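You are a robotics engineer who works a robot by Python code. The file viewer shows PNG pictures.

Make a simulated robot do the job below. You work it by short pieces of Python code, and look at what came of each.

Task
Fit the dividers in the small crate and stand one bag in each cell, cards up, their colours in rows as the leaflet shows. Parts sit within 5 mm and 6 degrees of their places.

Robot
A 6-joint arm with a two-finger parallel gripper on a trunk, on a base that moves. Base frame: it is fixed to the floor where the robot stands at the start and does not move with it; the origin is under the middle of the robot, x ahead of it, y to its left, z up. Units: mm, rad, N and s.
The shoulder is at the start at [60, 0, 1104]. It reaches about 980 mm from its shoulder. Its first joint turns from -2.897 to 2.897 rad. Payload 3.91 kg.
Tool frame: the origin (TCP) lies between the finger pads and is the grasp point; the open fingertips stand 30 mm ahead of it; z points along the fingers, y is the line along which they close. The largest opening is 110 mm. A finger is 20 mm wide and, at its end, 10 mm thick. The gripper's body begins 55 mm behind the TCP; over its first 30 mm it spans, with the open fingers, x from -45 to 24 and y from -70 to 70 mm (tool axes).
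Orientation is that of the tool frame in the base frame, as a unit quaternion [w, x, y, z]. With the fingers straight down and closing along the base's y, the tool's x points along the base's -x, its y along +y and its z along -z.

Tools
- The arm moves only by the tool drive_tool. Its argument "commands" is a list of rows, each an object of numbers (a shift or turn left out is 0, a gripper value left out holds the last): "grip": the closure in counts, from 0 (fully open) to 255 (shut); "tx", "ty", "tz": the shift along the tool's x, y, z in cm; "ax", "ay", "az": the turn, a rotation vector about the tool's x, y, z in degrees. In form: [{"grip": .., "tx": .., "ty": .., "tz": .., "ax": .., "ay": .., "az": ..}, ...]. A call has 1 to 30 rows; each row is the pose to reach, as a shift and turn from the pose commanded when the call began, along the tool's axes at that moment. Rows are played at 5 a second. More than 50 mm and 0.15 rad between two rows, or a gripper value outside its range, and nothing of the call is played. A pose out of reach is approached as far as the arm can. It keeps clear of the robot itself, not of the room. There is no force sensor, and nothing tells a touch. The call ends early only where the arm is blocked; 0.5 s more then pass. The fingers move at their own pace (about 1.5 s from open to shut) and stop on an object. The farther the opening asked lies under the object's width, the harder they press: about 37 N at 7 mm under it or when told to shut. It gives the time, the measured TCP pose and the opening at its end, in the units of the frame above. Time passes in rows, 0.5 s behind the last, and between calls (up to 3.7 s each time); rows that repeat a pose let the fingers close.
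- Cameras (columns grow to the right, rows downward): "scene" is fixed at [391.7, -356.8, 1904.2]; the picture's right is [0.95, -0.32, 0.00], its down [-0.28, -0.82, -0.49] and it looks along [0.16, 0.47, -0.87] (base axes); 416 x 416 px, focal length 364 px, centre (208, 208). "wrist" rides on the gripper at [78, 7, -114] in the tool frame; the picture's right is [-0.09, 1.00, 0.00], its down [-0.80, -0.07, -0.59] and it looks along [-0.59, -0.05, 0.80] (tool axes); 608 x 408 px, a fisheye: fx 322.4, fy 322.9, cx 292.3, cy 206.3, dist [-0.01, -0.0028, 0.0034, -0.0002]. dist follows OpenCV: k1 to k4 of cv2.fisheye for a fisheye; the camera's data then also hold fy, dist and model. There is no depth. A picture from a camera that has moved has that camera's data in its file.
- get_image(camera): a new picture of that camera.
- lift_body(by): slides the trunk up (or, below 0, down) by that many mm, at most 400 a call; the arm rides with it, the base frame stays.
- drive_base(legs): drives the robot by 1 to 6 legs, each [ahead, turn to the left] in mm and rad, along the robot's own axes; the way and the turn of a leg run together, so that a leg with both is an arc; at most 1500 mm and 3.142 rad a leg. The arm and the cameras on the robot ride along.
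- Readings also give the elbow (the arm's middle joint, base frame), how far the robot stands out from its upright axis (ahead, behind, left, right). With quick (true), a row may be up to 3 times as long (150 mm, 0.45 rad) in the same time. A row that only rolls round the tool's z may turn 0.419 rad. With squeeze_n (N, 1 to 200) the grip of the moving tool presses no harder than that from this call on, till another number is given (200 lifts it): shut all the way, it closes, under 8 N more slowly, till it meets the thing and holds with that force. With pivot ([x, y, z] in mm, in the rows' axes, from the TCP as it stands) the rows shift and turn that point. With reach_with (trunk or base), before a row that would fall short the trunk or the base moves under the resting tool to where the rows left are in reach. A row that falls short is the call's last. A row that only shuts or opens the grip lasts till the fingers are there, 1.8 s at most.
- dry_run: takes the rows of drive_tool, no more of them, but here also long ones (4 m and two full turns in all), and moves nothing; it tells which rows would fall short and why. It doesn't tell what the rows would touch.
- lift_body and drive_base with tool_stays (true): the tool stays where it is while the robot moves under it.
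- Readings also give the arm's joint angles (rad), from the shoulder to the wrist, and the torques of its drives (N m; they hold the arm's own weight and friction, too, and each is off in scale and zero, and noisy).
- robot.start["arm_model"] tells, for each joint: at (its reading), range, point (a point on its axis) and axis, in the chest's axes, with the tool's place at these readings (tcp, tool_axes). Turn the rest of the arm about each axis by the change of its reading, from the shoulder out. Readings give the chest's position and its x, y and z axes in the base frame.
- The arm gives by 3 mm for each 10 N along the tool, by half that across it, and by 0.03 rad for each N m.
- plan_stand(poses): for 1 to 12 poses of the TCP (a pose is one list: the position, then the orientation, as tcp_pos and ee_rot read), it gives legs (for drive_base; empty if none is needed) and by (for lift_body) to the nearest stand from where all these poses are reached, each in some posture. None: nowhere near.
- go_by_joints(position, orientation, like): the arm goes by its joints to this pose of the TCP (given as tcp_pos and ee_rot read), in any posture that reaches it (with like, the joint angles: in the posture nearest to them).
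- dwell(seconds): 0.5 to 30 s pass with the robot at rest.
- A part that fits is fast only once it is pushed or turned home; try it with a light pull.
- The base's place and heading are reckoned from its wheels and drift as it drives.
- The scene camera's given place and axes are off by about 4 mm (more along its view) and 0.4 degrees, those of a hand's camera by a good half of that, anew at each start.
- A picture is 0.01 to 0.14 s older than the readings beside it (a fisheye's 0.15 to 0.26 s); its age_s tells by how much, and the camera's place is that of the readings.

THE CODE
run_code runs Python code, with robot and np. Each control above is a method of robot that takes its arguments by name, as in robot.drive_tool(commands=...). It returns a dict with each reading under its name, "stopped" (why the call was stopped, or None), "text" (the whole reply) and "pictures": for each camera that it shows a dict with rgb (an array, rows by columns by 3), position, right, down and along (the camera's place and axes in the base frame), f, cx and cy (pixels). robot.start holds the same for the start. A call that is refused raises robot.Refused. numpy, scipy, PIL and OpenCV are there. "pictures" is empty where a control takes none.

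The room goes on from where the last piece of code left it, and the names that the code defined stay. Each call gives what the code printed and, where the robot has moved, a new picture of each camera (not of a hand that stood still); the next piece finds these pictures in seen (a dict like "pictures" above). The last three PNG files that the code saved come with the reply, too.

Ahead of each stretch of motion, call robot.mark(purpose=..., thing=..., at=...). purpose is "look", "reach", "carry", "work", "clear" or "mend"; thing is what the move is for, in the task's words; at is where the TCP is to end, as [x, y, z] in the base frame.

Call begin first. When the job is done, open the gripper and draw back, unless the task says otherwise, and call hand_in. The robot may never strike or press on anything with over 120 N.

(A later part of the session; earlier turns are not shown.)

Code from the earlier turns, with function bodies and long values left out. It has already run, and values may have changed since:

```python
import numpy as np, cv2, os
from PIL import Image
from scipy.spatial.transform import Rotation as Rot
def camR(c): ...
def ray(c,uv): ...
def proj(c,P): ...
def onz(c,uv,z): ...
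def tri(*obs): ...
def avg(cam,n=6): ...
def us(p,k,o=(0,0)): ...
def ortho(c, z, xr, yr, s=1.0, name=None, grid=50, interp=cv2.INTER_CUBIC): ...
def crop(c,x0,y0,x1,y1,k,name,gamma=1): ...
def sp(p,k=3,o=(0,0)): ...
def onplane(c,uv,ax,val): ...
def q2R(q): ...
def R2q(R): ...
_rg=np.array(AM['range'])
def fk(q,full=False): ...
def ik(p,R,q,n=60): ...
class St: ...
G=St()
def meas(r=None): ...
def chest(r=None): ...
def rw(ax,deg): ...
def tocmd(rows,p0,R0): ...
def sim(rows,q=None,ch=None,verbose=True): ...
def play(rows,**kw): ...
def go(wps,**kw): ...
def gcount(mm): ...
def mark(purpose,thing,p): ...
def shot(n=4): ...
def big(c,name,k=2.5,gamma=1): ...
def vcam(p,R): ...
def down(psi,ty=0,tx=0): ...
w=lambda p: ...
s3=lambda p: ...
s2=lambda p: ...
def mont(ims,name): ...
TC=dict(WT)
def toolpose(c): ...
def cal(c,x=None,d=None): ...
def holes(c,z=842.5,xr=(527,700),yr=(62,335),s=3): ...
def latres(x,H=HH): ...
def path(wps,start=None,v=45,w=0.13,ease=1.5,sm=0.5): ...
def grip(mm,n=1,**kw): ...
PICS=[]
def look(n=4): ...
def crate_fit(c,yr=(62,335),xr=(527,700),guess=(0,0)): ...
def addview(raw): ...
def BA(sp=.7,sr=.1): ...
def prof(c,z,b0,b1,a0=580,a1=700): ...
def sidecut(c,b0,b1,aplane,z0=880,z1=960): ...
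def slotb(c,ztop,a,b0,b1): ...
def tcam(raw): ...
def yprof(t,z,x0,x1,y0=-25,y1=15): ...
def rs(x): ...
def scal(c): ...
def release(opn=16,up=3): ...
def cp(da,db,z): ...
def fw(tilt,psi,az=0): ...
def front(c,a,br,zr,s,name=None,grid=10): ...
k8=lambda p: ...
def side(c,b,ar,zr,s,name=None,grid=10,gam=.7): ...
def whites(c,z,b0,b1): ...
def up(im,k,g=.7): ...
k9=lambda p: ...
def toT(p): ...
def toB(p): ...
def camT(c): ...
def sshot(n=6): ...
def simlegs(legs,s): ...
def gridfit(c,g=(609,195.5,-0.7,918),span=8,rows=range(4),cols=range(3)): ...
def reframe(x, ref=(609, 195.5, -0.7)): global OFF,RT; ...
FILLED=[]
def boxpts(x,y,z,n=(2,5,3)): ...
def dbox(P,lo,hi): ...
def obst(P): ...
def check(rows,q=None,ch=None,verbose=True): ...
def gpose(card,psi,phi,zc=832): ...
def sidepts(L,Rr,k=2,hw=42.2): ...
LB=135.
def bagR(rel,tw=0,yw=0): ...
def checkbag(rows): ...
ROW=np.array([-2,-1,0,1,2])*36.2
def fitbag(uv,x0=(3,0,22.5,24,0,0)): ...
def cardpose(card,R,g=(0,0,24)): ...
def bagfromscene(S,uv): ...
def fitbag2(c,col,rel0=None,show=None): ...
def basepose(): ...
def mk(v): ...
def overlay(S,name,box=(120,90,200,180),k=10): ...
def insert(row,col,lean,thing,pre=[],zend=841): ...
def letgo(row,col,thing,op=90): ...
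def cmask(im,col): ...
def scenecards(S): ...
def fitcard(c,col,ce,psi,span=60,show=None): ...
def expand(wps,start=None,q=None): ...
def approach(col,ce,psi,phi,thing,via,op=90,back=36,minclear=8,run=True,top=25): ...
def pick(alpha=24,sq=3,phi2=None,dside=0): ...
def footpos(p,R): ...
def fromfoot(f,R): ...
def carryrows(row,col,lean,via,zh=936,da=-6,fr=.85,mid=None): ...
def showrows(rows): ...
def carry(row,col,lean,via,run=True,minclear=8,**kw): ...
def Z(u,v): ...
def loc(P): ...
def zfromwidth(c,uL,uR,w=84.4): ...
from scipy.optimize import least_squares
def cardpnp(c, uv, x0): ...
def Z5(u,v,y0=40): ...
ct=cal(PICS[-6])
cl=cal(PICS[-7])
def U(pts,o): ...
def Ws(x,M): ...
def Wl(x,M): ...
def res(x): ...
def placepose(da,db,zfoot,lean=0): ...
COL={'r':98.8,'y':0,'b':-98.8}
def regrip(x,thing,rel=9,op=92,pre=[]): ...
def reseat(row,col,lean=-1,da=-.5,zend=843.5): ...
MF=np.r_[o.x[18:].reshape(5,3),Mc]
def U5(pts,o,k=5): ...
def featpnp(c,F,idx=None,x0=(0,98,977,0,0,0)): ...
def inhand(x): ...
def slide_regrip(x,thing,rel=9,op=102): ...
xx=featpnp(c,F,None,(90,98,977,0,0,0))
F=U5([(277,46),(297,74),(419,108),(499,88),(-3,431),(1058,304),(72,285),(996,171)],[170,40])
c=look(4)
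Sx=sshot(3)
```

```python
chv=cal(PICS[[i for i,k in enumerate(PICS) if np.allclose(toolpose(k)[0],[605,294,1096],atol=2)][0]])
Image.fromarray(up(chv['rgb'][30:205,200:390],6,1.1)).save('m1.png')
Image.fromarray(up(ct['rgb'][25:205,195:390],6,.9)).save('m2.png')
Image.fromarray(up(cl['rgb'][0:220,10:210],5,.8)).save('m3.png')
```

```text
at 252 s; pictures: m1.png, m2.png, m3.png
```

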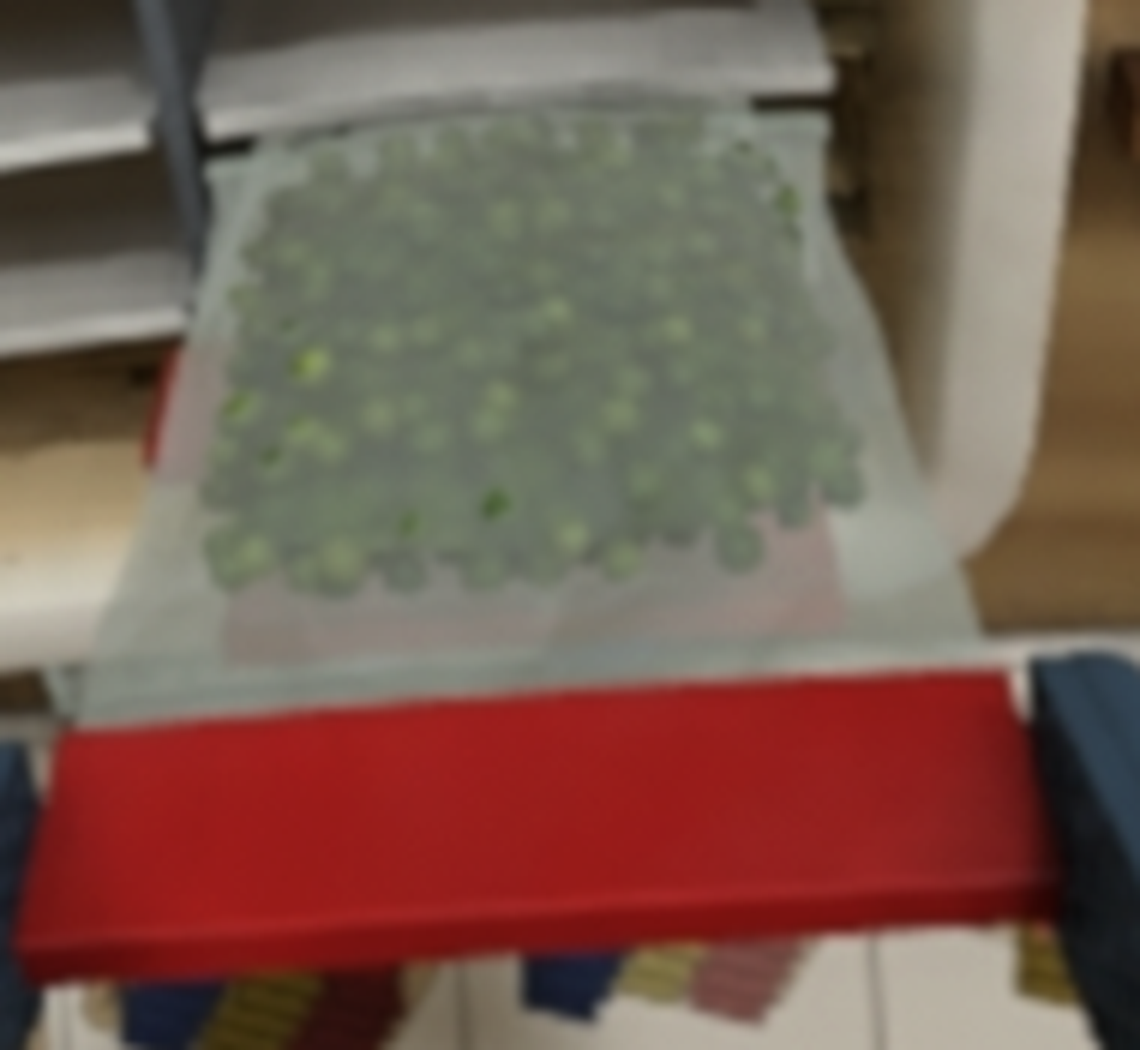

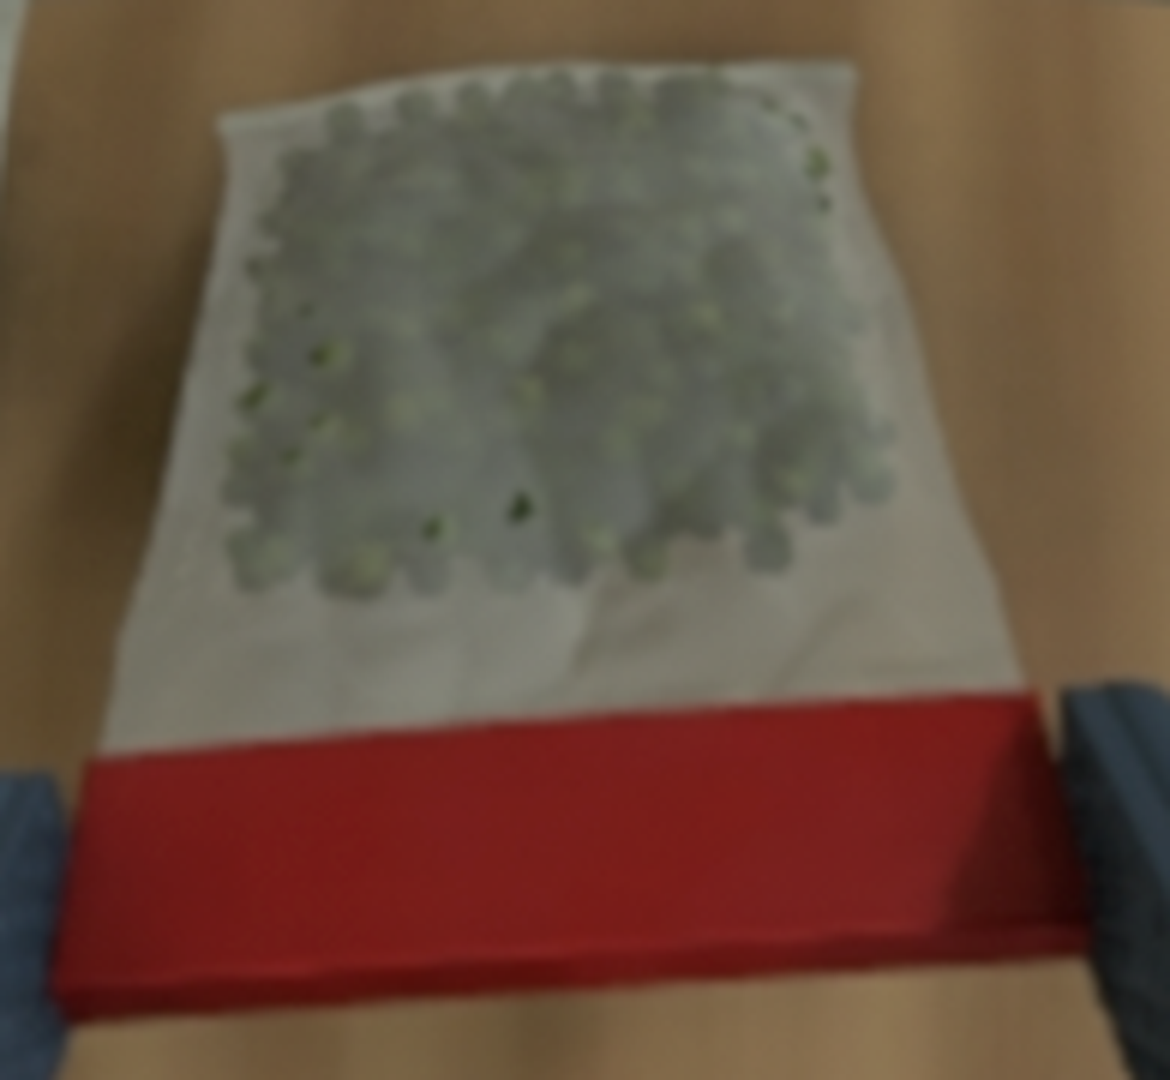

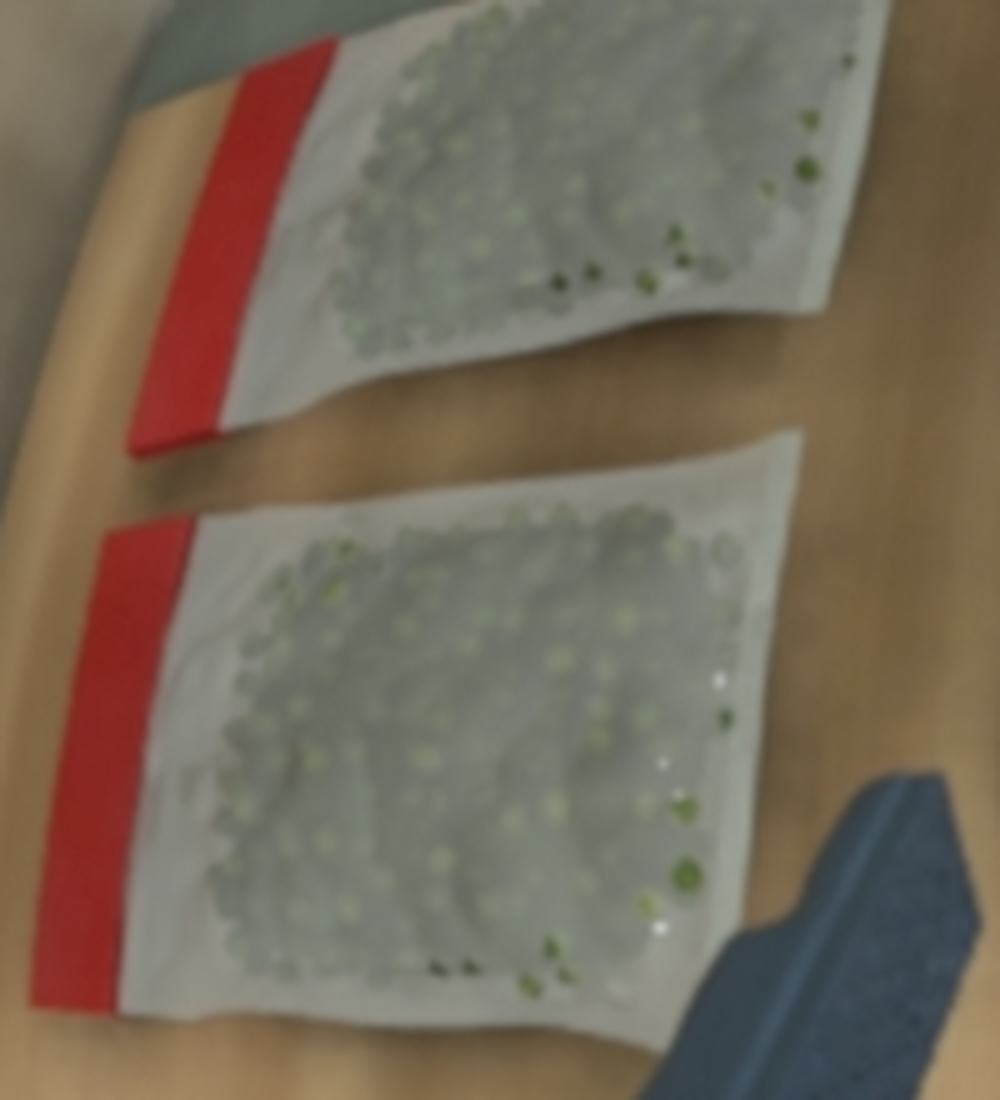

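```python
def anypnp(c,F,M,Rinit,pinit):
    def W(x,M): return M@(Rot.from_rotvec(x[3:]).as_matrix()@Rinit).T+x[:3]
    oo=least_squares(lambda x:(proj(c,W(x,M))-F).ravel(),np.r_[pinit,0,0,0],x_scale=[1,1,1,.01,.01,.01]); return oo.x[:3],Rot.from_rotvec(oo.x[3:]).as_matrix()@Rinit,np.abs(oo.fun).max()
t=cal(TC); Rflip=down(180).T
Fh=U([(305,358),(237,404),(269,456),(410,522),(496,503),(15,948),(1060,881),(62,734),(1006,668)],[200,30]); Sh=U([(203,170),(830,113)],[200,30])
Ft=U([(322,354),(253,397),(293,457),(433,528),(520,508),(48,995),(1100,918),(91,762),(1032,691)],[195,25]); St=U([(214,120),(858,61)],[195,25])
for F,Sm,rel in ((Fh,Sh,16),(Ft,St,21)):
    p_,R_,e=anypnp(t,F,MF,bagR(rel,0,0)@down(180).T,[0,0,25]); print(p_.round(1),np.degrees(Rot.from_matrix(R_@down(180)).as_rotvec()).round(1),round(e,2))
    for u in Sm:
        d=R_.T@ray(t,u)[0]; o_=R_.T@(t['position']-p_); print('  seam',(o_+d*(-135-o_[2])/d[2]).round(1))
```

```text
[ 0.  -0.2 27.6] [-0.7 14.2  0.5] 0.55
  seam [  -3.1  -45.3 -135. ]
  seam [  -4.1   41.9 -135. ]
[ 0.1  0.1 27.2] [-0.  18.9  0.5] 0.87
  seam [  -5.1  -44.1 -135. ]
  seam [  -5.8   42.9 -135. ]
at 252 s; pictures: none, as the robot has not moved
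```

```python
import time
C0=-1.8
AIM={4:(C0+1.2,-3),3:(C0+.5,-2.3),2:(C0+.5,-2.3),1:(C0-.5,2.3),0:(C0-1.2,3)}
FILLED[:]=[(ROW[4]-9,98),(ROW[3]-8,98),(ROW[2]-8,98)]
for ce,psi in(((968,-362.7),179),((967.9,-460.6),180.5),((970.4,-60.9),178),((957.4,-184),177.7)):
    for phi in(10,5,0,-5,-10):
        p,R,_=gpose(ce,psi,phi); cp_,cR=chest()
        q,e=ik(cR.T@(p-cp_),cR.T@R,np.array([0,1.,0,1.,0,1.,0]))
        Qs,bad,best=check([(p,R,0)],q=q,verbose=False)
        print(ce,phi,round(e,1),q.round(2),{k[0]+'-'+k[1]:round(v[0]) for k,v in best.items() if v[0]<30})
```

```text
(968, -362.7) 10 0.0 [ 0.23  1.44  0.    0.37 -0.04  1.5  -0.21] {'hand-wall': 3, 'wrist-wall': -24, 'fore-wall': -24}
(968, -362.7) 5 0.0 [ 0.24  1.3   0.    0.68 -0.02  1.25 -0.21] {'hand-wall': 14, 'wrist-wall': -5, 'fore-shelf': 23, 'fore-wall': -5}
(968, -362.7) 0 0.0 [ 0.24  1.21  0.    0.85  0.    1.08 -0.23] {'hand-wall': 24, 'wrist-wall': 15, 'fore-shelf': 8, 'fore-wall': 15}
(968, -362.7) -5 0.0 [ 0.25  1.15  0.    0.99  0.03  0.92 -0.25] {'wrist-wall': 30, 'fore-shelf': 1}
(968, -362.7) -10 0.0 [ 0.25  1.09  0.    1.11  0.06  0.77 -0.28] {'fore-shelf': 2}
(967.9, -460.6) 10 24.8 [ 0.35  1.64  0.   -0.05 -0.06  1.71 -0.36] {'hand-wall': 4, 'wrist-wall': -15, 'fore-wall': 4}
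(967.9, -460.6) 5 13.3 [ 0.36  1.51  0.    0.22 -0.03  1.49 -0.36] {'hand-wall': 14, 'wrist-wall': 0, 'fore-wall': 1}
(967.9, -460.6) 0 0.0 [ 0.37  1.36  0.    0.55  0.    1.24 -0.38] {'hand-wall': 25, 'wrist-wall': 15, 'fore-wall': 15}
(967.9, -460.6) -5 0.0 [ 0.38  1.26  0.    0.76  0.04  1.05 -0.4 ] {'wrist-wall': 30, 'fore-shelf': 23}
(967.9, -460.6) -10 0.0 [ 0.39  1.19  0.    0.91  0.09  0.89 -0.45] {'fore-shelf': 18}
(970.4, -60.9) 10 0.0 [-0.17  1.37  0.    0.53  0.03  1.41  0.19] {'hand-wall': 0, 'wrist-wall': -27, 'fore-wall': -27}
(970.4, -60.9) 5 0.0 [-0.17  1.26  0.    0.76  0.02  1.21  0.2 ] {'hand-wall': 10, 'wrist-wall': -7, 'fore-shelf': 15, 'fore-wall': -7}
(970.4, -60.9) 0 0.0 [-0.18  1.18  0.    0.92  0.    1.04  0.21] {'hand-wall': 21, 'wrist-wall': 13, 'fore-shelf': 1, 'fore-wall': 13}
(970.4, -60.9) -5 0.0 [-0.18  1.12  0.    1.05 -0.02  0.89  0.23] {'hand-wall': 28, 'wrist-wall': 27, 'fore-shelf': -5}
(970.4, -60.9) -10 0.0 [-0.19  1.07  0.    1.16 -0.06  0.74  0.26] {'fore-shelf': -3}
(957.4, -184) 10 0.0 [-0.    1.24  0.    0.79  0.01  1.28  0.04] {'hand-wall': 13, 'wrist-wall': -14, 'fore-shelf': 12, 'fore-wall': -14}
(957.4, -184) 5 0.0 [-0.    1.17  0.    0.95  0.    1.11  0.04] {'hand-wall': 23, 'wrist-wall': 6, 'fore-shelf': -4, 'fore-wall': 6}
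(957.4, -184) 0 0.0 [-0.01  1.11  0.    1.08  0.    0.96  0.04] {'wrist-wall': 26, 'fore-shelf': -10, 'fore-wall': 26}
(957.4, -184) -5 0.0 [-0.01  1.06  0.    1.19 -0.01  0.81  0.05] {'fore-shelf': -9}
(957.4, -184) -10 0.0 [-0.01  1.01  0.    1.29 -0.01  0.67  0.06] {'fore-shelf': -5}
at 252 s; pictures: none, as the robot has not moved
```

```python
cp_,cR=chest(); print(cp_,cR.round(2)); print(G.r['text'])
def poseclear(p,R,dz=0):
    ch=(cp_+[0,0,dz],cR); v=cR.T@(p-ch[0])
    q,e=ik(v,cR.T@R,np.array([-np.arctan2(v[1],v[0]-60),.7,0,1.4,0,.8,0]))
    Qs,bad,best=check([(p,R,0)],q=q,ch=ch,verbose=False); k=min(best,key=lambda k:best[k][0]); return round(e),k[0][0]+k[1][:2],round(best[k][0]),round(q[5],2)
for dz in(0,-100,-200):
    print('dz',dz)
    for b in(-184,-362):
        for a,z,phi in((957,862,-5),(957,900,-5),(957,900,-20),(957,900,-30),(880,925,0),(820,925,15),(780,925,28),(740,925,28),(740,1000,0)):
            print('  ',b,a,z,phi,poseclear(np.array([a,b,z]),down(180,phi),dz))
```

```text
[ 198.33 -186.62 1104.3 ] [[ 1.  0.  0.]
 [-0.  1.  0.]
 [-0. -0.  1.]]
time: 251.5
tcp_pos: [521.9, 520.7, 996.5]
ee_rot: [0.121, -0.162, 0.979, 0.02]
opening: 93.3
joint angles: [-0.922, 0.698, 0.0, 1.51, -0.279, 0.813, 1.154]
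joint torques: [-0.54, -24.99, -1.38, -6.45, -0.33, -0.01, 0.04]
elbow: [390.0, 195.2, 1389.6]
joints allow a turn about the tool's z of: [1.745, -4.014]
trunk travel left (down, up): [-529.0, 81.0]
robot x, y, heading: [256.8, -102.7, 0.382]
stands out: [507.0, 260.0, 543.0, 263.0]
chest position: [259.0, -101.6, 1104.3]
chest axes: [[0.9288, 0.3706, -0.0001], [-0.3706, 0.9288, -0.0001], [0.0001, 0.0002, 1.0]]
dz 0
   -184 957 862 -5 (0, 'fsh', -9, np.float64(0.81))
   -184 957 900 -5 (0, 'fsh', -30, np.float64(0.87))
   -184 957 900 -20 (0, 'fsh', -16, np.float64(0.45))
   -184 957 900 -30 (0, 'fsh', 5, np.float64(0.18))
   -184 880 925 0 (0, 'fsh', -39, np.float64(0.84))
   -184 820 925 15 (0, 'fsh', -33, np.float64(1.08))
   -184 780 925 28 (0, 'fsh', -19, np.float64(1.28))
   -184 740 925 28 (0, 'fsh', -7, np.float64(1.2))
   -184 740 1000 0 (0, 'wsh', 2, np.float64(0.75))
   -362 957 862 -5 (0, 'fsh', 1, np.float64(0.89))
   -362 957 900 -5 (0, 'fsh', -20, np.float64(0.94))
   -362 957 900 -20 (0, 'fsh', -12, np.float64(0.53))
   -362 957 900 -30 (0, 'fsh', 9, np.float64(0.29))
   -362 880 925 0 (0, 'fsh', -34, np.float64(0.9))
   -362 820 925 15 (0, 'fsh', -28, np.float64(1.13))
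   -362 780 925 28 (0, 'fsh', -14, np.float64(1.33))
   -362 740 925 28 (0, 'fsh', -4, np.float64(1.24))
   -362 740 1000 0 (0, 'wsh', 2, np.float64(0.79))
dz -100
   -184 957 862 -5 (0, 'fsh', 21, np.float64(0.96))
   -184 957 900 -5 (0, 'fsh', -5, np.float64(1.03))
   -184 957 900 -20 (0, 'fsh', 9, np.float64(0.62))
   -184 957 900 -30 (0, 'fsh', 22, np.float64(0.35))
   -184 880 925 0 (0, 'fsh', -20, np.float64(1.03))
   -184 820 925 15 (0, 'fsh', -13, np.float64(1.26))
   -184 780 925 28 (0, 'fsh', -1, np.float64(1.46))
   -184 740 925 28 (0, 'fsh', 12, np.float64(1.39))
   -184 740 1000 0 (0, 'wsh', 2, np.float64(0.99))
   -362 957 862 -5 (0, 'fsh', 30, np.float64(1.03))
   -362 957 900 -5 (0, 'fsh', 4, np.float64(1.1))
   -362 957 900 -20 (0, 'fsh', 13, np.float64(0.69))
   -362 957 900 -30 (0, 'fsh', 26, np.float64(0.44))
   -362 880 925 0 (0, 'fsh', -15, np.float64(1.08))
   -362 820 925 15 (0, 'fsh', -9, np.float64(1.31))
   -362 780 925 28 (0, 'fsh', 3, np.float64(1.5))
   -362 740 925 28 (0, 'fsh', 14, np.float64(1.42))
   -362 740 1000 0 (0, 'wsh', 2, np.float64(1.02))
dz -200
   -184 957 862 -5 (0, 'wwa', 39, np.float64(1.16))
   -184 957 900 -5 (0, 'fsh', 28, np.float64(1.24))
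   -184 957 900 -20 (0, 'fsh', 31, np.float64(0.83))
   -184 957 900 -30 (0, 'fsh', 44, np.float64(0.56))
   -184 880 925 0 (0, 'fsh', 3, np.float64(1.25))
   -184 820 925 15 (0, 'fsh', 9, np.float64(1.48))
   -184 780 925 28 (0, 'fsh', 21, np.float64(1.67))
   -184 740 925 28 (0, 'fsh', 29, np.float64(1.6))
   -184 740 1000 0 (0, 'wsh', 2, np.float64(1.24))
   -362 957 862 -5 (0, 'wwa', 39, np.float64(1.23))
   -362 957 900 -5 (0, 'fsh', 38, np.float64(1.31))
   -362 957 900 -20 (0, 'fsh', 36, np.float64(0.9))
   -362 957 900 -30 (0, 'fsh', 48, np.float64(0.64))
   -362 880 925 0 (0, 'fsh', 8, np.float64(1.3))
   -362 820 925 15 (0, 'fsh', 13, np.float64(1.52))
   -362 780 925 28 (0, 'fsh', 25, np.float64(1.71))
   -362 740 925 28 (0, 'fsh', 31, np.float64(1.63))
   -362 740 1000 0 (0, 'wsh', 2, np.float64(1.27))
at 252 s; pictures: none, as the robot has not moved
```

```python
Sx=sshot(4)
Image.fromarray(up(Sx['rgb'][200:416,0:300],4,.8)).save('o.png')
for z in (771,720,650):
    print(z,[onz(Sx,np.array(u)/3,z)[0].round()[:2].tolist() for u in [(600,950),(590,935),(540,875),(360,1215),(140,890),(440,960)]])
```

```text
771 [[381.0, -260.0], [383.0, -242.0], [383.0, -159.0], [60.0, -299.0], [55.0, 104.0], [251.0, -161.0]]
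720 [[387.0, -250.0], [389.0, -231.0], [390.0, -145.0], [53.0, -290.0], [47.0, 131.0], [252.0, -147.0]]
650 [[397.0, -237.0], [399.0, -216.0], [399.0, -125.0], [42.0, -279.0], [36.0, 167.0], [253.0, -127.0]]
at 252 s; pictures: o.png
```

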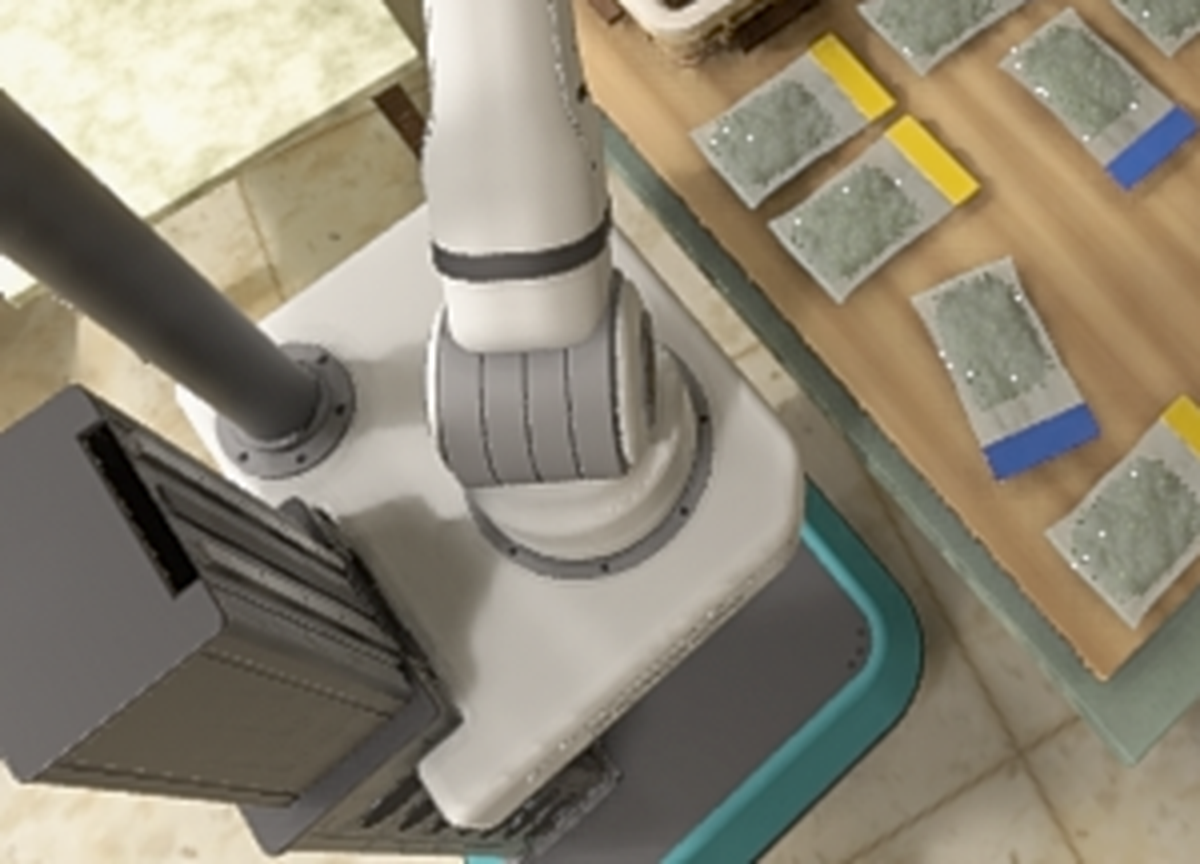

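```python
def posecheck(p,R,dz):
    ch=(cp_+[0,0,dz],cR); v=cR.T@(p-ch[0]); bestq=None
    for s5 in(-1.2,0,1.2):
        for s7 in(-1.5,0,1.5):
            q,e=ik(v,cR.T@R,np.array([-np.arctan2(v[1],v[0]-60),.5,0,1.6,s5,1.,s7])); q[[4,6]]=(q[[4,6]]+np.pi)%(2*np.pi)-np.pi
            if e<1 and q[5]>0 and q[3]>0 and abs(q[1])<1.7: bestq=q
    if bestq is None: return 'none'
    Qs,bad,best=check([(p,R,0)],q=bestq,ch=ch,verbose=False); k=min(best,key=lambda k:best[k][0]); return bestq.round(2).tolist(),bad,k,round(best[k][0])
print(_rg.round(2).tolist())
for dz in(-200,):
    for n,ce,psi,phi in(('R5',(967.9,-460.6),180.5,-5),('Y1',(611,-57),179,38),('Y2',(610,-157),180,38),('Y3',(608,-460),181,38),('B2',(782,8),90,38),('B3',(787,-58),178,30),('B4',(748,-265),90,38),('B5',(515,-373),72.6,38),('B1',(785,-70),270,20)):
        p,R,_=gpose(ce,psi,phi); print(n,posecheck(p,R,dz)); print('    up',posecheck(p+[0,0,60],R,dz))
    for col in 'ryb':
        for row in(0,4):
            for z in(1000,1125): print(col,row,z,posecheck(cp(ROW[row]-10,COL[col],z),down(180,-25),dz))
```

```text
[[-2.86, 2.86], [-1.47, 2.06], [0.0, 0.0], [0.03, 2.57], [-2.86, 2.86], [-2.01, 2.01], [-3.0, 3.0]]
R5 ([0.38, 1.08, 0.0, 0.57, 0.03, 1.41, -0.39], [], ('wrist', 'wall'), 30)
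    up none
Y1 ([-0.25, 0.46, 0.0, 1.85, 0.17, 1.47, 0.2], [], ('hand', 'crate'), 7)
    up ([-0.25, 0.38, 0.0, 1.79, 0.16, 1.61, 0.22], [], ('hand', 'crate'), 22)
Y2 ([-0.06, 0.43, 0.0, 1.91, 0.04, 1.47, 0.04], [], ('hand', 'table'), 47)
    up ([-0.06, 0.35, 0.0, 1.85, 0.04, 1.61, 0.05], [], ('wrist', 'shelf'), 78)
Y3 ([0.5, 0.57, 0.0, 1.67, -0.31, 1.5, -0.4], [], ('hand', 'table'), 47)
    up ([0.5, 0.49, 0.0, 1.61, -0.31, 1.63, -0.44], [], ('wrist', 'shelf'), 78)
B2 ([-0.1, 0.49, 0.0, 1.8, 0.84, 0.97, 1.14], [], ('hand', 'crate'), 41)
    up ([-0.1, 0.42, 0.0, 1.74, 0.78, 1.06, 1.26], [], ('fore', 'shelf'), 63)
B3 ([-0.19, 0.77, 0.0, 1.25, 0.11, 1.64, 0.2], [], ('hand', 'leaf'), 37)
    up ([-0.19, 0.72, 0.0, 1.17, 0.11, 1.76, 0.22], [], ('fore', 'shelf'), 30)
B4 ([0.42, 0.52, 0.0, 1.76, 0.63, 1.25, 0.82], [], ('hand', 'table'), 47)
    up ([0.42, 0.44, 0.0, 1.7, 0.61, 1.36, 0.91], [], ('wrist', 'shelf'), 79)
B5 ([0.98, 0.22, 0.0, 2.24, 0.54, 1.19, 0.56], [], ('hand', 'table'), 47)
    up ([0.98, 0.11, 0.0, 2.18, 0.51, 1.34, 0.65], [], ('hand', 'table'), 107)
B1 ([-0.36, 0.53, 0.0, 1.64, -0.36, 1.13, -1.04], [], ('hand', 'crate'), 19)
    up ([-0.36, 0.46, 0.0, 1.56, -0.34, 1.26, -1.09], [], ('wrist', 'shelf'), 37)
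r 0 1000 ([-1.21, 0.3, 0.0, 1.62, -0.46, 1.11, 1.39], [], ('hand', 'cards'), 95)
r 0 1125 ([-1.21, 0.27, 0.0, 1.31, -0.41, 1.4, 1.24], [], ('upper', 'table'), 113)
r 4 1000 ([-0.97, 0.47, 0.0, 1.36, -0.4, 1.09, 1.12], [], ('hand', 'cards'), 50)
r 4 1125 ([-0.97, 0.47, 0.0, 1.02, -0.36, 1.4, 0.99], [], ('hand', 'shelf'), 107)
y 0 1000 ([-1.13, 0.08, 0.0, 1.9, -0.47, 1.01, 1.35], [], ('hand', 'cards'), 97)
y 0 1125 ([-1.13, 0.04, 0.0, 1.62, -0.41, 1.31, 1.19], [], ('upper', 'table'), 113)
y 4 1000 ([-0.86, 0.27, 0.0, 1.66, -0.4, 0.96, 1.05], [], ('hand', 'cards'), 50)
y 4 1125 ([-0.86, 0.24, 0.0, 1.36, -0.34, 1.26, 0.92], [], ('hand', 'shelf'), 108)
b 0 1000 ([-1.0, -0.13, 0.0, 2.13, -0.45, 0.95, 1.23], [], ('hand', 'crate'), 110)
b 0 1125 ([-1.0, -0.18, 0.0, 1.84, -0.38, 1.26, 1.08], [], ('upper', 'table'), 113)
b 4 1000 ([-0.71, 0.1, 0.0, 1.88, -0.37, 0.86, 0.92], [], ('hand', 'cards'), 98)
b 4 1125 ([-0.71, 0.05, 0.0, 1.6, -0.3, 1.17, 0.79], [], ('hand', 'shelf'), 109)
at 252 s; pictures: none, as the robot has not moved
```

```python
p4,R4_,_=gpose((968,-362.7),179,-8)
mark('clear','red bag',G.p+[-4,0,45])
rows=path(expand([dict(p=G.p+[-4,0,40],v=25),dict(p=G.p+[0,-40,62]),dict(p=[715,-320,1098],R=R4_,g=gcount(92))]))
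Qs,bad,best=check(rows); assert not bad
mark('reach','red bag',p4); play(rows)
ch0=chest()[0].copy(); G.r=robot.lift_body(by=-180); print(G.r['stopped'],G.r['time'],chest()[0]-ch0)
G.p=G.p+[0,0,-180]; print(meas()[0]-G.p)
Sx=sshot(3); print(scenecards(Sx))
def approach(col,ce,psi,phi,thing,via,op=90,back=36,minclear=8,run=True,top=25,j=1,dside=0):
    p,R,_=gpose(ce,psi,phi); p=p+R[:,1]*dside; h=p-R[:,2]*back/np.cos(np.radians(phi))*0.8
    rows=path(expand(via+[dict(p=h+[0,0,top],R=R,g=gcount(op),j=j),dict(p=h+[0,0,4],v=20),dict(p=h,v=5)]))
    Qs,bad,best=check(rows+path([dict(p=p)],start=rows[-1]))
    tipc=min(min(d.min() for k,d in obst(np.array([[x_,y_,z_] for x_ in(-10,10) for y_ in(-55,55) for z_ in(30,-10)])@R_.T+p_).items()) for p_,R_,_ in rows[3:]); print('  tips',round(tipc),'zmax',max(r_[0][2] for r_ in rows).round())
    assert not bad and min(v[0] for v in best.values())>minclear and tipc>4
    if not run: return rows
    mark('reach',thing,p); play(rows)
    c=look(4); G.job=(col,phi,thing); G.card=fitcard(c,col,ce,psi,show='card.png'); G.hov=c
    return c
rows=approach('r',(968,-362.7),179,-8,'red bag',[dict(p=[880,-355,908])],op=92,top=8,j=0,dside=2,run=False)
for r_ in rows: print(r_[0].round())
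```

```text
n 17 q end [ 0.3   0.22  0.    1.97  0.05  0.81 -0.32] q4 1.5 2.1 q6 0.7 0.88 q7 -0.32 1.15 bad []
  close: {}
t 255.3 tcp [ 713.8  -319.53 1096.6 ] err [-1.2   0.47 -1.4 ] [ 0.01 -0.16  0.06] open 93.3 stop None
None 258.1 [  -0.87   -0.3  -180.  ]
[0.12 0.81 0.7 ]
[('r', [968.0, -362.4], np.float64(178.9), 2275), ('r', [967.9, -460.6], np.float64(0.4), 2272), ('y', [970.7, -62.0], np.float64(178.1), 2381), ('y', [957.8, -184.7], np.float64(178.0), 2200), ('y', [608.5, -460.9], np.float64(1.9), 2382), ('b', [785.3, -25.4], np.float64(3.9), 4540), ('b', [514.7, -373.5], np.float64(72.6), 2109)]
n 10 q end [ 0.25  0.9   0.    0.98  0.04  1.12 -0.25] q4 0.96 1.91 q6 0.83 1.18 q7 -0.31 -0.24 bad []
  close: {'fore-shelf': (18, 4)}
  tips 31 zmax 917.0
[ 735. -324.  917.]
[ 776. -333.  914.]
[ 818. -342.  912.]
[ 859. -351.  909.]
[ 901. -356.  906.]
[ 943. -359.  901.]
[ 961. -361.  894.]
[ 961. -361.  892.]
at 258 s; pictures: scene, wrist
```

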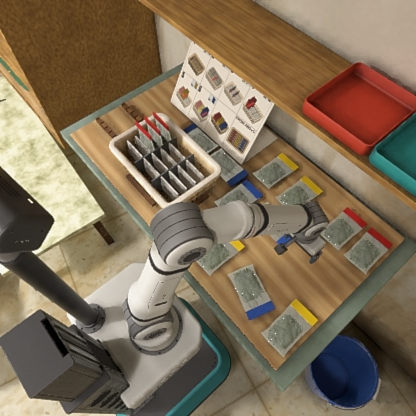

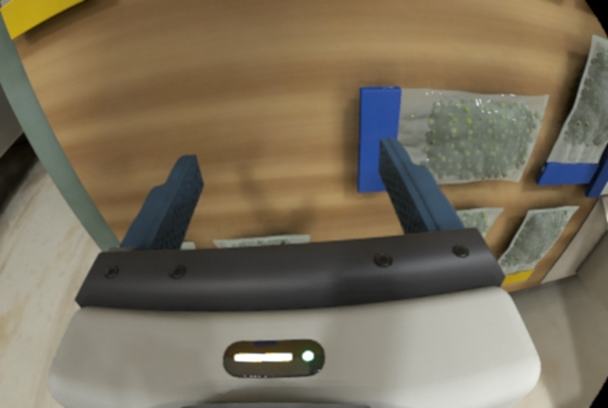

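```python
c=approach('r',(968,-362.5),179,-8,'red bag',[dict(p=[880,-355,906])],op=92,top=6,j=0,dside=2.5)
big(c,'w.png',2)
```

```text
n 10 q end [ 0.25  0.9   0.    0.98  0.04  1.12 -0.24] q4 0.96 1.91 q6 0.83 1.18 q7 -0.31 -0.24 bad []
  close: {'fore-shelf': (20, 4)}
  tips 31 zmax 917.0
t 260.0 tcp [ 961.33 -360.5   892.4 ] err [ 0.23 -0.62  0.5 ] [ 0.01 -0.17 -0.06] open 93.3 stop None
rest [ 961.81 -361.09  893.93] vs cmd [ 0.71 -1.21  2.03] [ 0.07 -0.19 -0.22]
card [ 964.59 -359.47  178.38    1.  ] -3.8 moved [-3.41  3.03]
at 260 s; pictures: scene, wrist, card.png, w.png
```

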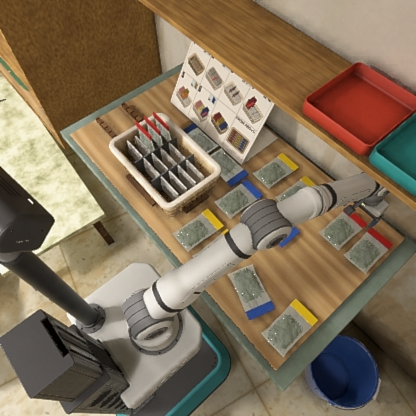

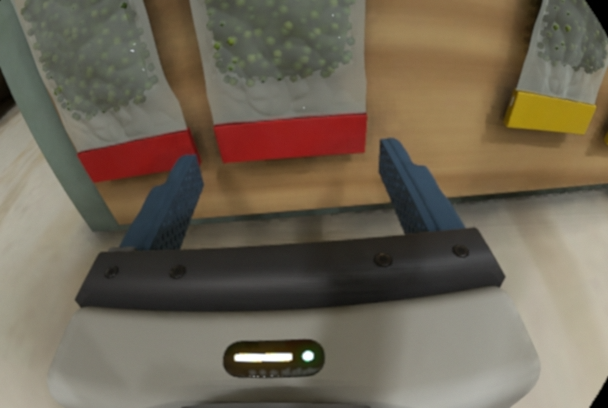

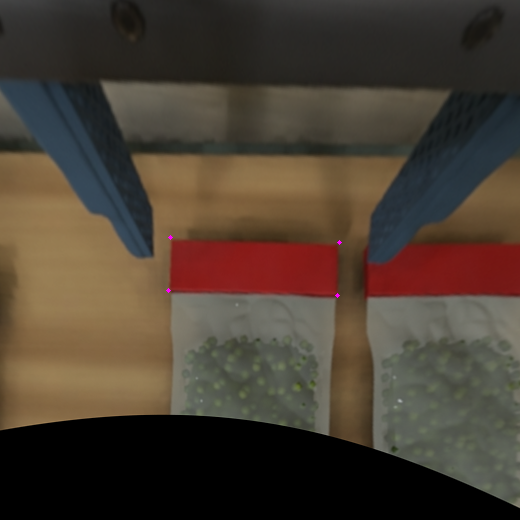

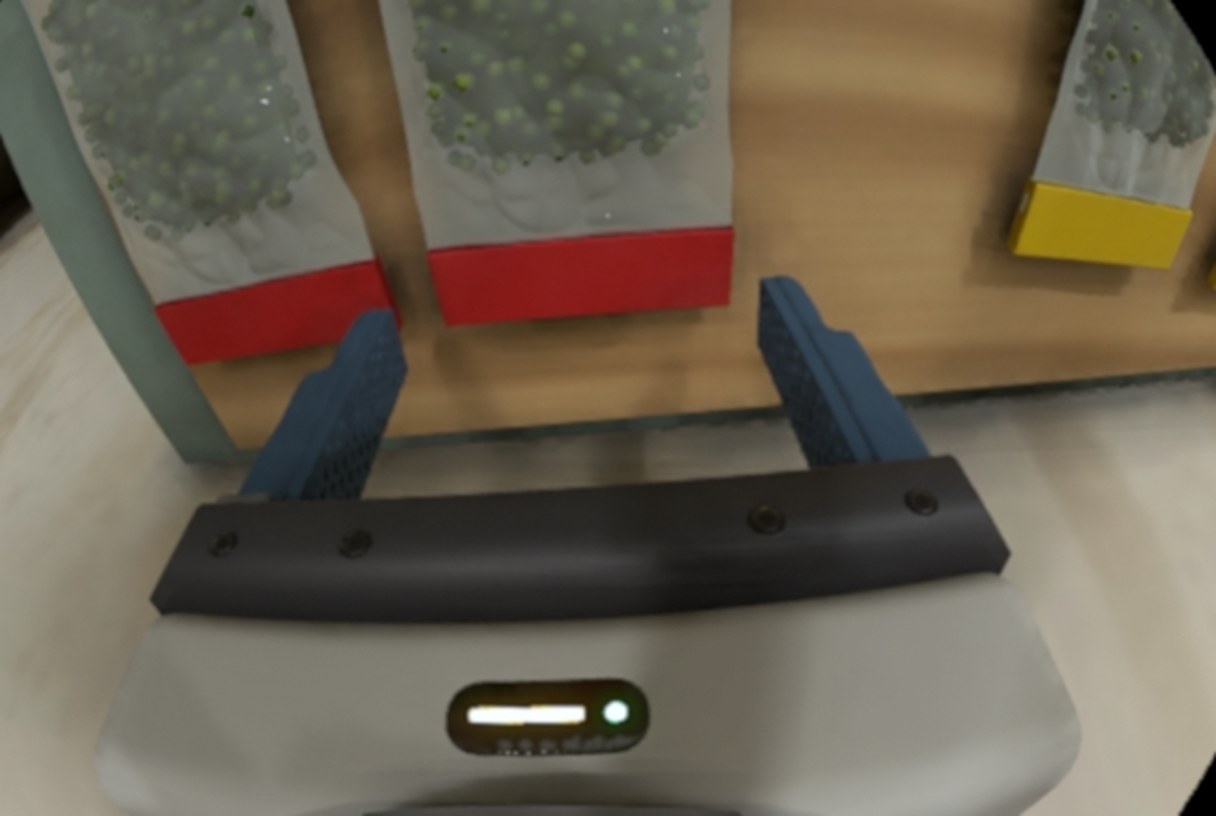

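```python
def cardcmd():
    col=G.job[0]; pt,Rt=toolpose(PICS[-1]); c2=dict(G.hov); d=G.p-pt; d[2]=(d[2]-.3)*.7; c2['position']=c2['position']+d
    return fitcard(c2,col,G.card[0][:2],G.card[0][2])[0]
def take(dside=0,sq=3,tx=0):
    col,phi,thing=G.job; x=cardcmd(); card=x[:2]; psi=x[2]
    p,R,s=gpose(card,psi,phi); p=p+R[:,1]*dside
    rows=path([dict(p=p+(G.p-p)*.55-R[:,1]*((G.p-p)@R[:,1])*.55,R=R,v=14),dict(p=p+(G.p-p)*.2-R[:,1]*((G.p-p)@R[:,1])*.2,v=14),dict(p=p,v=7)])
    Qs,bad,best=check(rows); assert not bad
    mark('reach',thing,p); play(rows)
    r=grip(0,squeeze_n=sq); assert 80<r['opening']<87
    G.tk=(card+R[:2,1]*dside,psi,phi,s)
def liftrows(steps):
    """steps: (way toward the foot, rise of the card, phi, side)"""
    card,psi,phi,s=G.tk; d=np.array([np.cos(np.radians(psi)),np.sin(np.radians(psi)),0]); n=np.array([-d[1],d[0],0]); wps=[]
    for st in steps:
        R2=down(psi,st[2]); wps.append(dict(p=np.r_[card,842.5]+d*st[0]+n*(st[3] if len(st)>3 else 0)+[0,0,st[1]]-R2[:,2]*s,R=R2,v=st[4] if len(st)>4 else 30))
    return path(expand(wps))
def lift(steps,minclear=8):
    rows=liftrows(steps); Qs,bad,best=check(rows); assert not bad and min(v[0] for v in best.values())>minclear
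    mark('carry',G.job[2],rows[-1][0]); play(rows)
    c=look(3); xb=fitbag3(c,G.job[0],show='bag.png'); G.xb0=xb.copy(); xb[3]=min(xb[3],57-steps[-1][2]); G.bag=(xb[:3],bagR(*xb[3:])); G.xb=xb
    return c
FAR=[(6,24,-8,0,15),(50,38,-4),(115,46,10),(170,58,24),(178,62,26,0,8)]
x=cardcmd(); G.tk=(x[:2],x[2],-8,gpose(x[:2],x[2],-8)[2]); g0=(G.p,G.R); G.p,G.R=gpose(x[:2],x[2],-8)[:2]
rows=liftrows(FAR); G.p,G.R=g0; Qs,bad,best=check(rows); assert min(v[0] for v in best.values())>8
take(dside=2.4); c=lift(FAR)
```

```text
card [ 962.86 -358.19  178.39    0.99] -3.8 moved [-1.73  1.29]
n 10 q end [ 0.26  0.71  0.    1.22 -0.1   1.65 -0.22] q4 1.02 1.22 q6 1.11 1.65 q7 -0.24 -0.22 bad []
  close: {'fore-shelf': (17, 6)}
card [ 962.86 -358.19  178.39    0.99] -3.8 moved [-1.73  1.29]
n 4 q end [ 0.24  0.88  0.    1.02  0.03  1.1  -0.23] q4 0.98 1.02 q6 1.1 1.16 q7 -0.24 -0.23 bad []
  close: {}
t 261.1 tcp [ 959.   -356.66  863.7 ] err [-1.04 -0.95  0.6 ] [ 0.05 -0.17 -0.03] open 93.3 stop None
t 262.1 tcp [ 959.35 -356.58  863.7 ] err [-0.69 -0.88  0.6 ] [-0.03 -0.03 -0.04] open 84.8 stop None
n 10 q end [ 0.26  0.71  0.    1.23 -0.1   1.65 -0.22] q4 1.02 1.23 q6 1.11 1.65 q7 -0.23 -0.22 bad []
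  close: {'fore-shelf': (17, 6)}
t 265.0 tcp [ 795.   -351.87  923.7 ] err [ 0.88 -0.82  0.5 ] [-0.07  0.08 -0.12] open 82.8 stop None
rest [ 795.81 -352.02  923.92] vs cmd [ 1.7  -0.97  0.72] [ 0.03 -0.02 -0.21]
bag [-3.19 -0.57 26.77 36.97 13.49  1.37] -3.53
at 265 s; pictures: scene, wrist, bag.png
```

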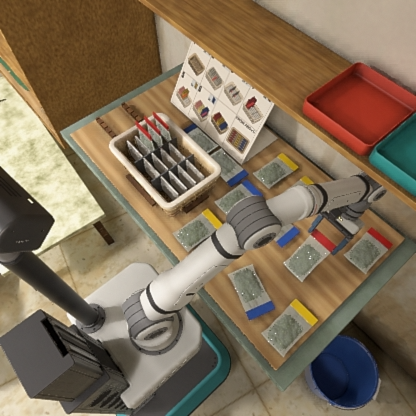

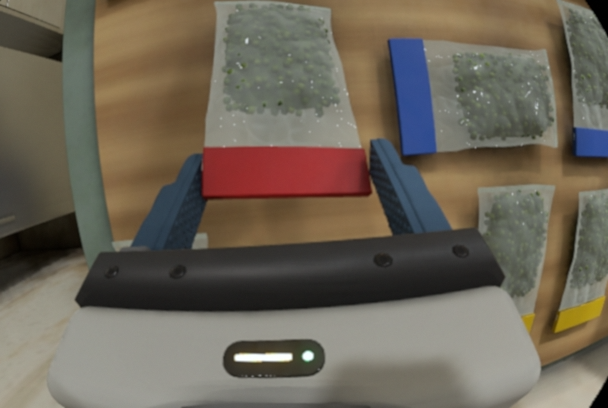

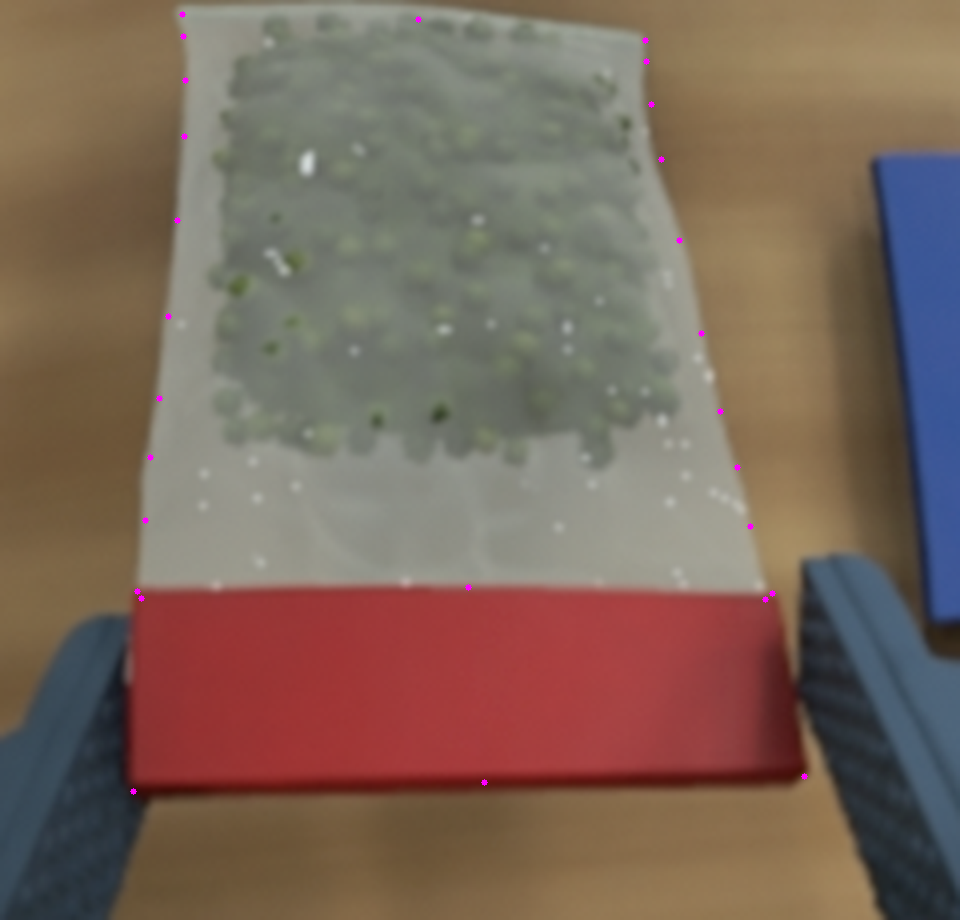

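```python
xb=G.xb0; Bm=bagR(*xb[3:]); cw=G.p+G.R@xb[:3]; fw=cw+G.R@Bm[:,2]*LB; print(cw,fw)
d=(fw-cw)[:2]; psi=np.degrees(np.arctan2(d[1],d[0]))%360; ce=fw[:2]-d/np.linalg.norm(d)*LB; print(ce,psi)
pend=G.p+np.r_[ce-cw[:2],0]; pend[2]=864.5
mark('mend','red bag',pend)
go([dict(p=(G.p+pend)/2+[3,0,0],v=16),dict(p=pend+[0,0,4],v=14),dict(p=pend,v=5)])
play([(G.p,G.R,gcount(100))]*2)
c=look(4); G.hov=c; G.card=fitcard(c,'r',ce,psi,show='card.png'); big(c,'w.png',2)
```

```text
[ 785.23 -351.37  897.74] [ 664.98 -351.21  836.4 ]
[ 799.97 -351.38] 179.92472732708381
t 266.6 tcp [ 809.15 -350.97  870.3 ] err [0.29 0.09 5.8 ] [-0.87 -0.12 -0.3 ] open 73.6 stop None
t 267.6 tcp [ 809.41 -350.86  869.9 ] err [0.55 0.2  5.4 ] [-1.22 -0.27 -0.11] open 100.0 stop None
rest [ 809.6  -351.46  869.39] vs cmd [ 0.74 -0.39  4.89] [-1.08 -0.29 -0.31]
card [ 800.56 -365.43  178.74    0.87] -2.84 moved [  0.58 -14.05]
at 268 s; pictures: scene, wrist, card.png, w.png
```

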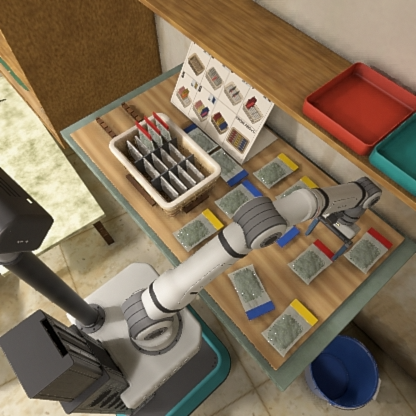

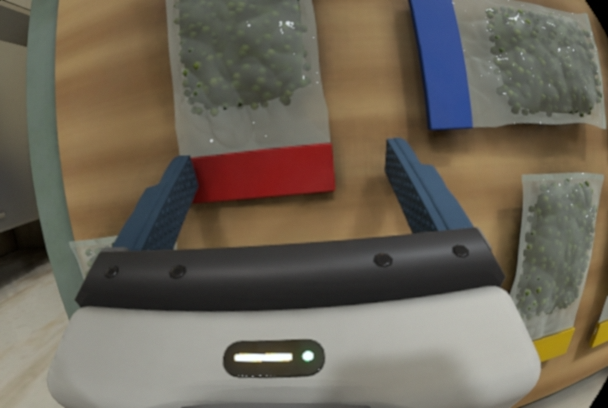

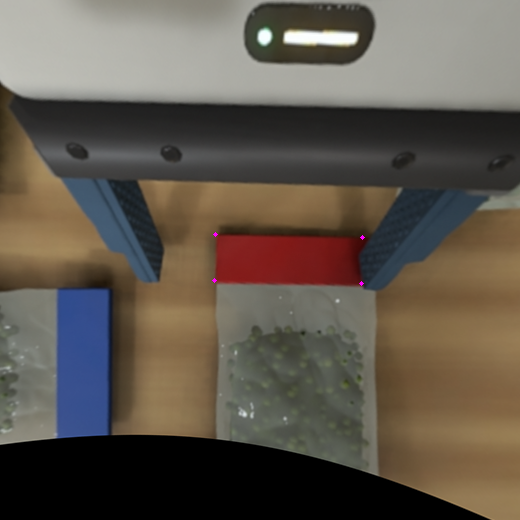

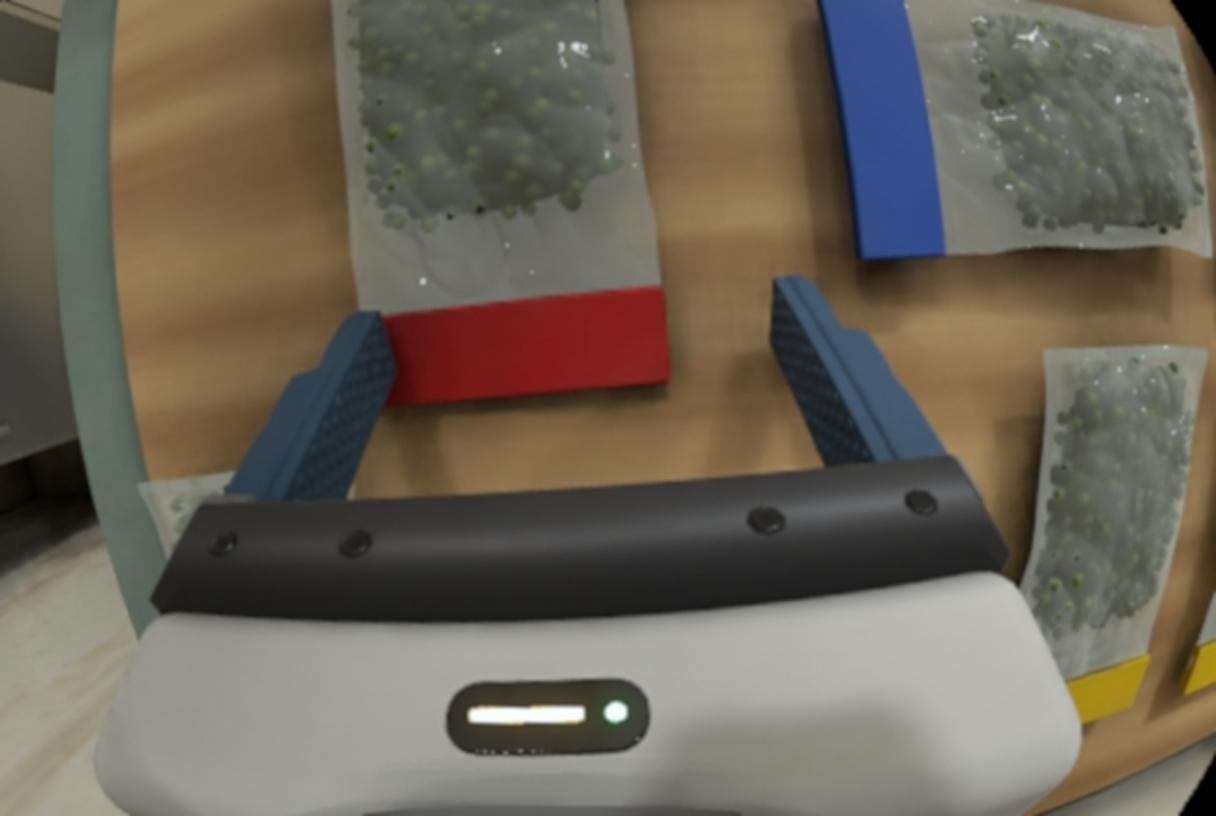

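```python
p,R,_=gpose((800,-370),179,36); h=p-R[:,2]*33
rows=path([dict(p=G.p+[0,0,18],v=14),dict(p=h+[-1,1,1],R=R,v=18,g=gcount(96)),dict(p=h,v=4)]); Qs,bad,best=check(rows); assert not bad and min(v[0] for v in best.values())>8
mark('mend','red bag',p); play(rows)
c=look(4); G.hov=c; G.job=('r',36,'red bag'); G.card=fitcard(c,'r',(800,-370),179,show='card.png'); big(c,'w.png',2)
```

```text
n 5 q end [ 0.26  1.    0.    0.83 -0.15  1.93 -0.25] q4 0.83 1.2 q6 1.58 1.93 q7 -0.25 -0.21 bad []
  close: {}
t 269.3 tcp [ 832.38 -370.96  888.4 ] err [-1.29 -0.37 -0.45] [ 0.02 -0.02 -0.27] open 95.1 stop None
rest [ 833.2  -371.52  888.95] vs cmd [-0.46 -0.93  0.1 ] [ 0.23 -0.05 -0.25]
card [ 800.29 -370.31  178.71    0.99] -3.7 moved [ 0.29 -0.31]
at 269 s; pictures: scene, wrist, card.png, w.png
```

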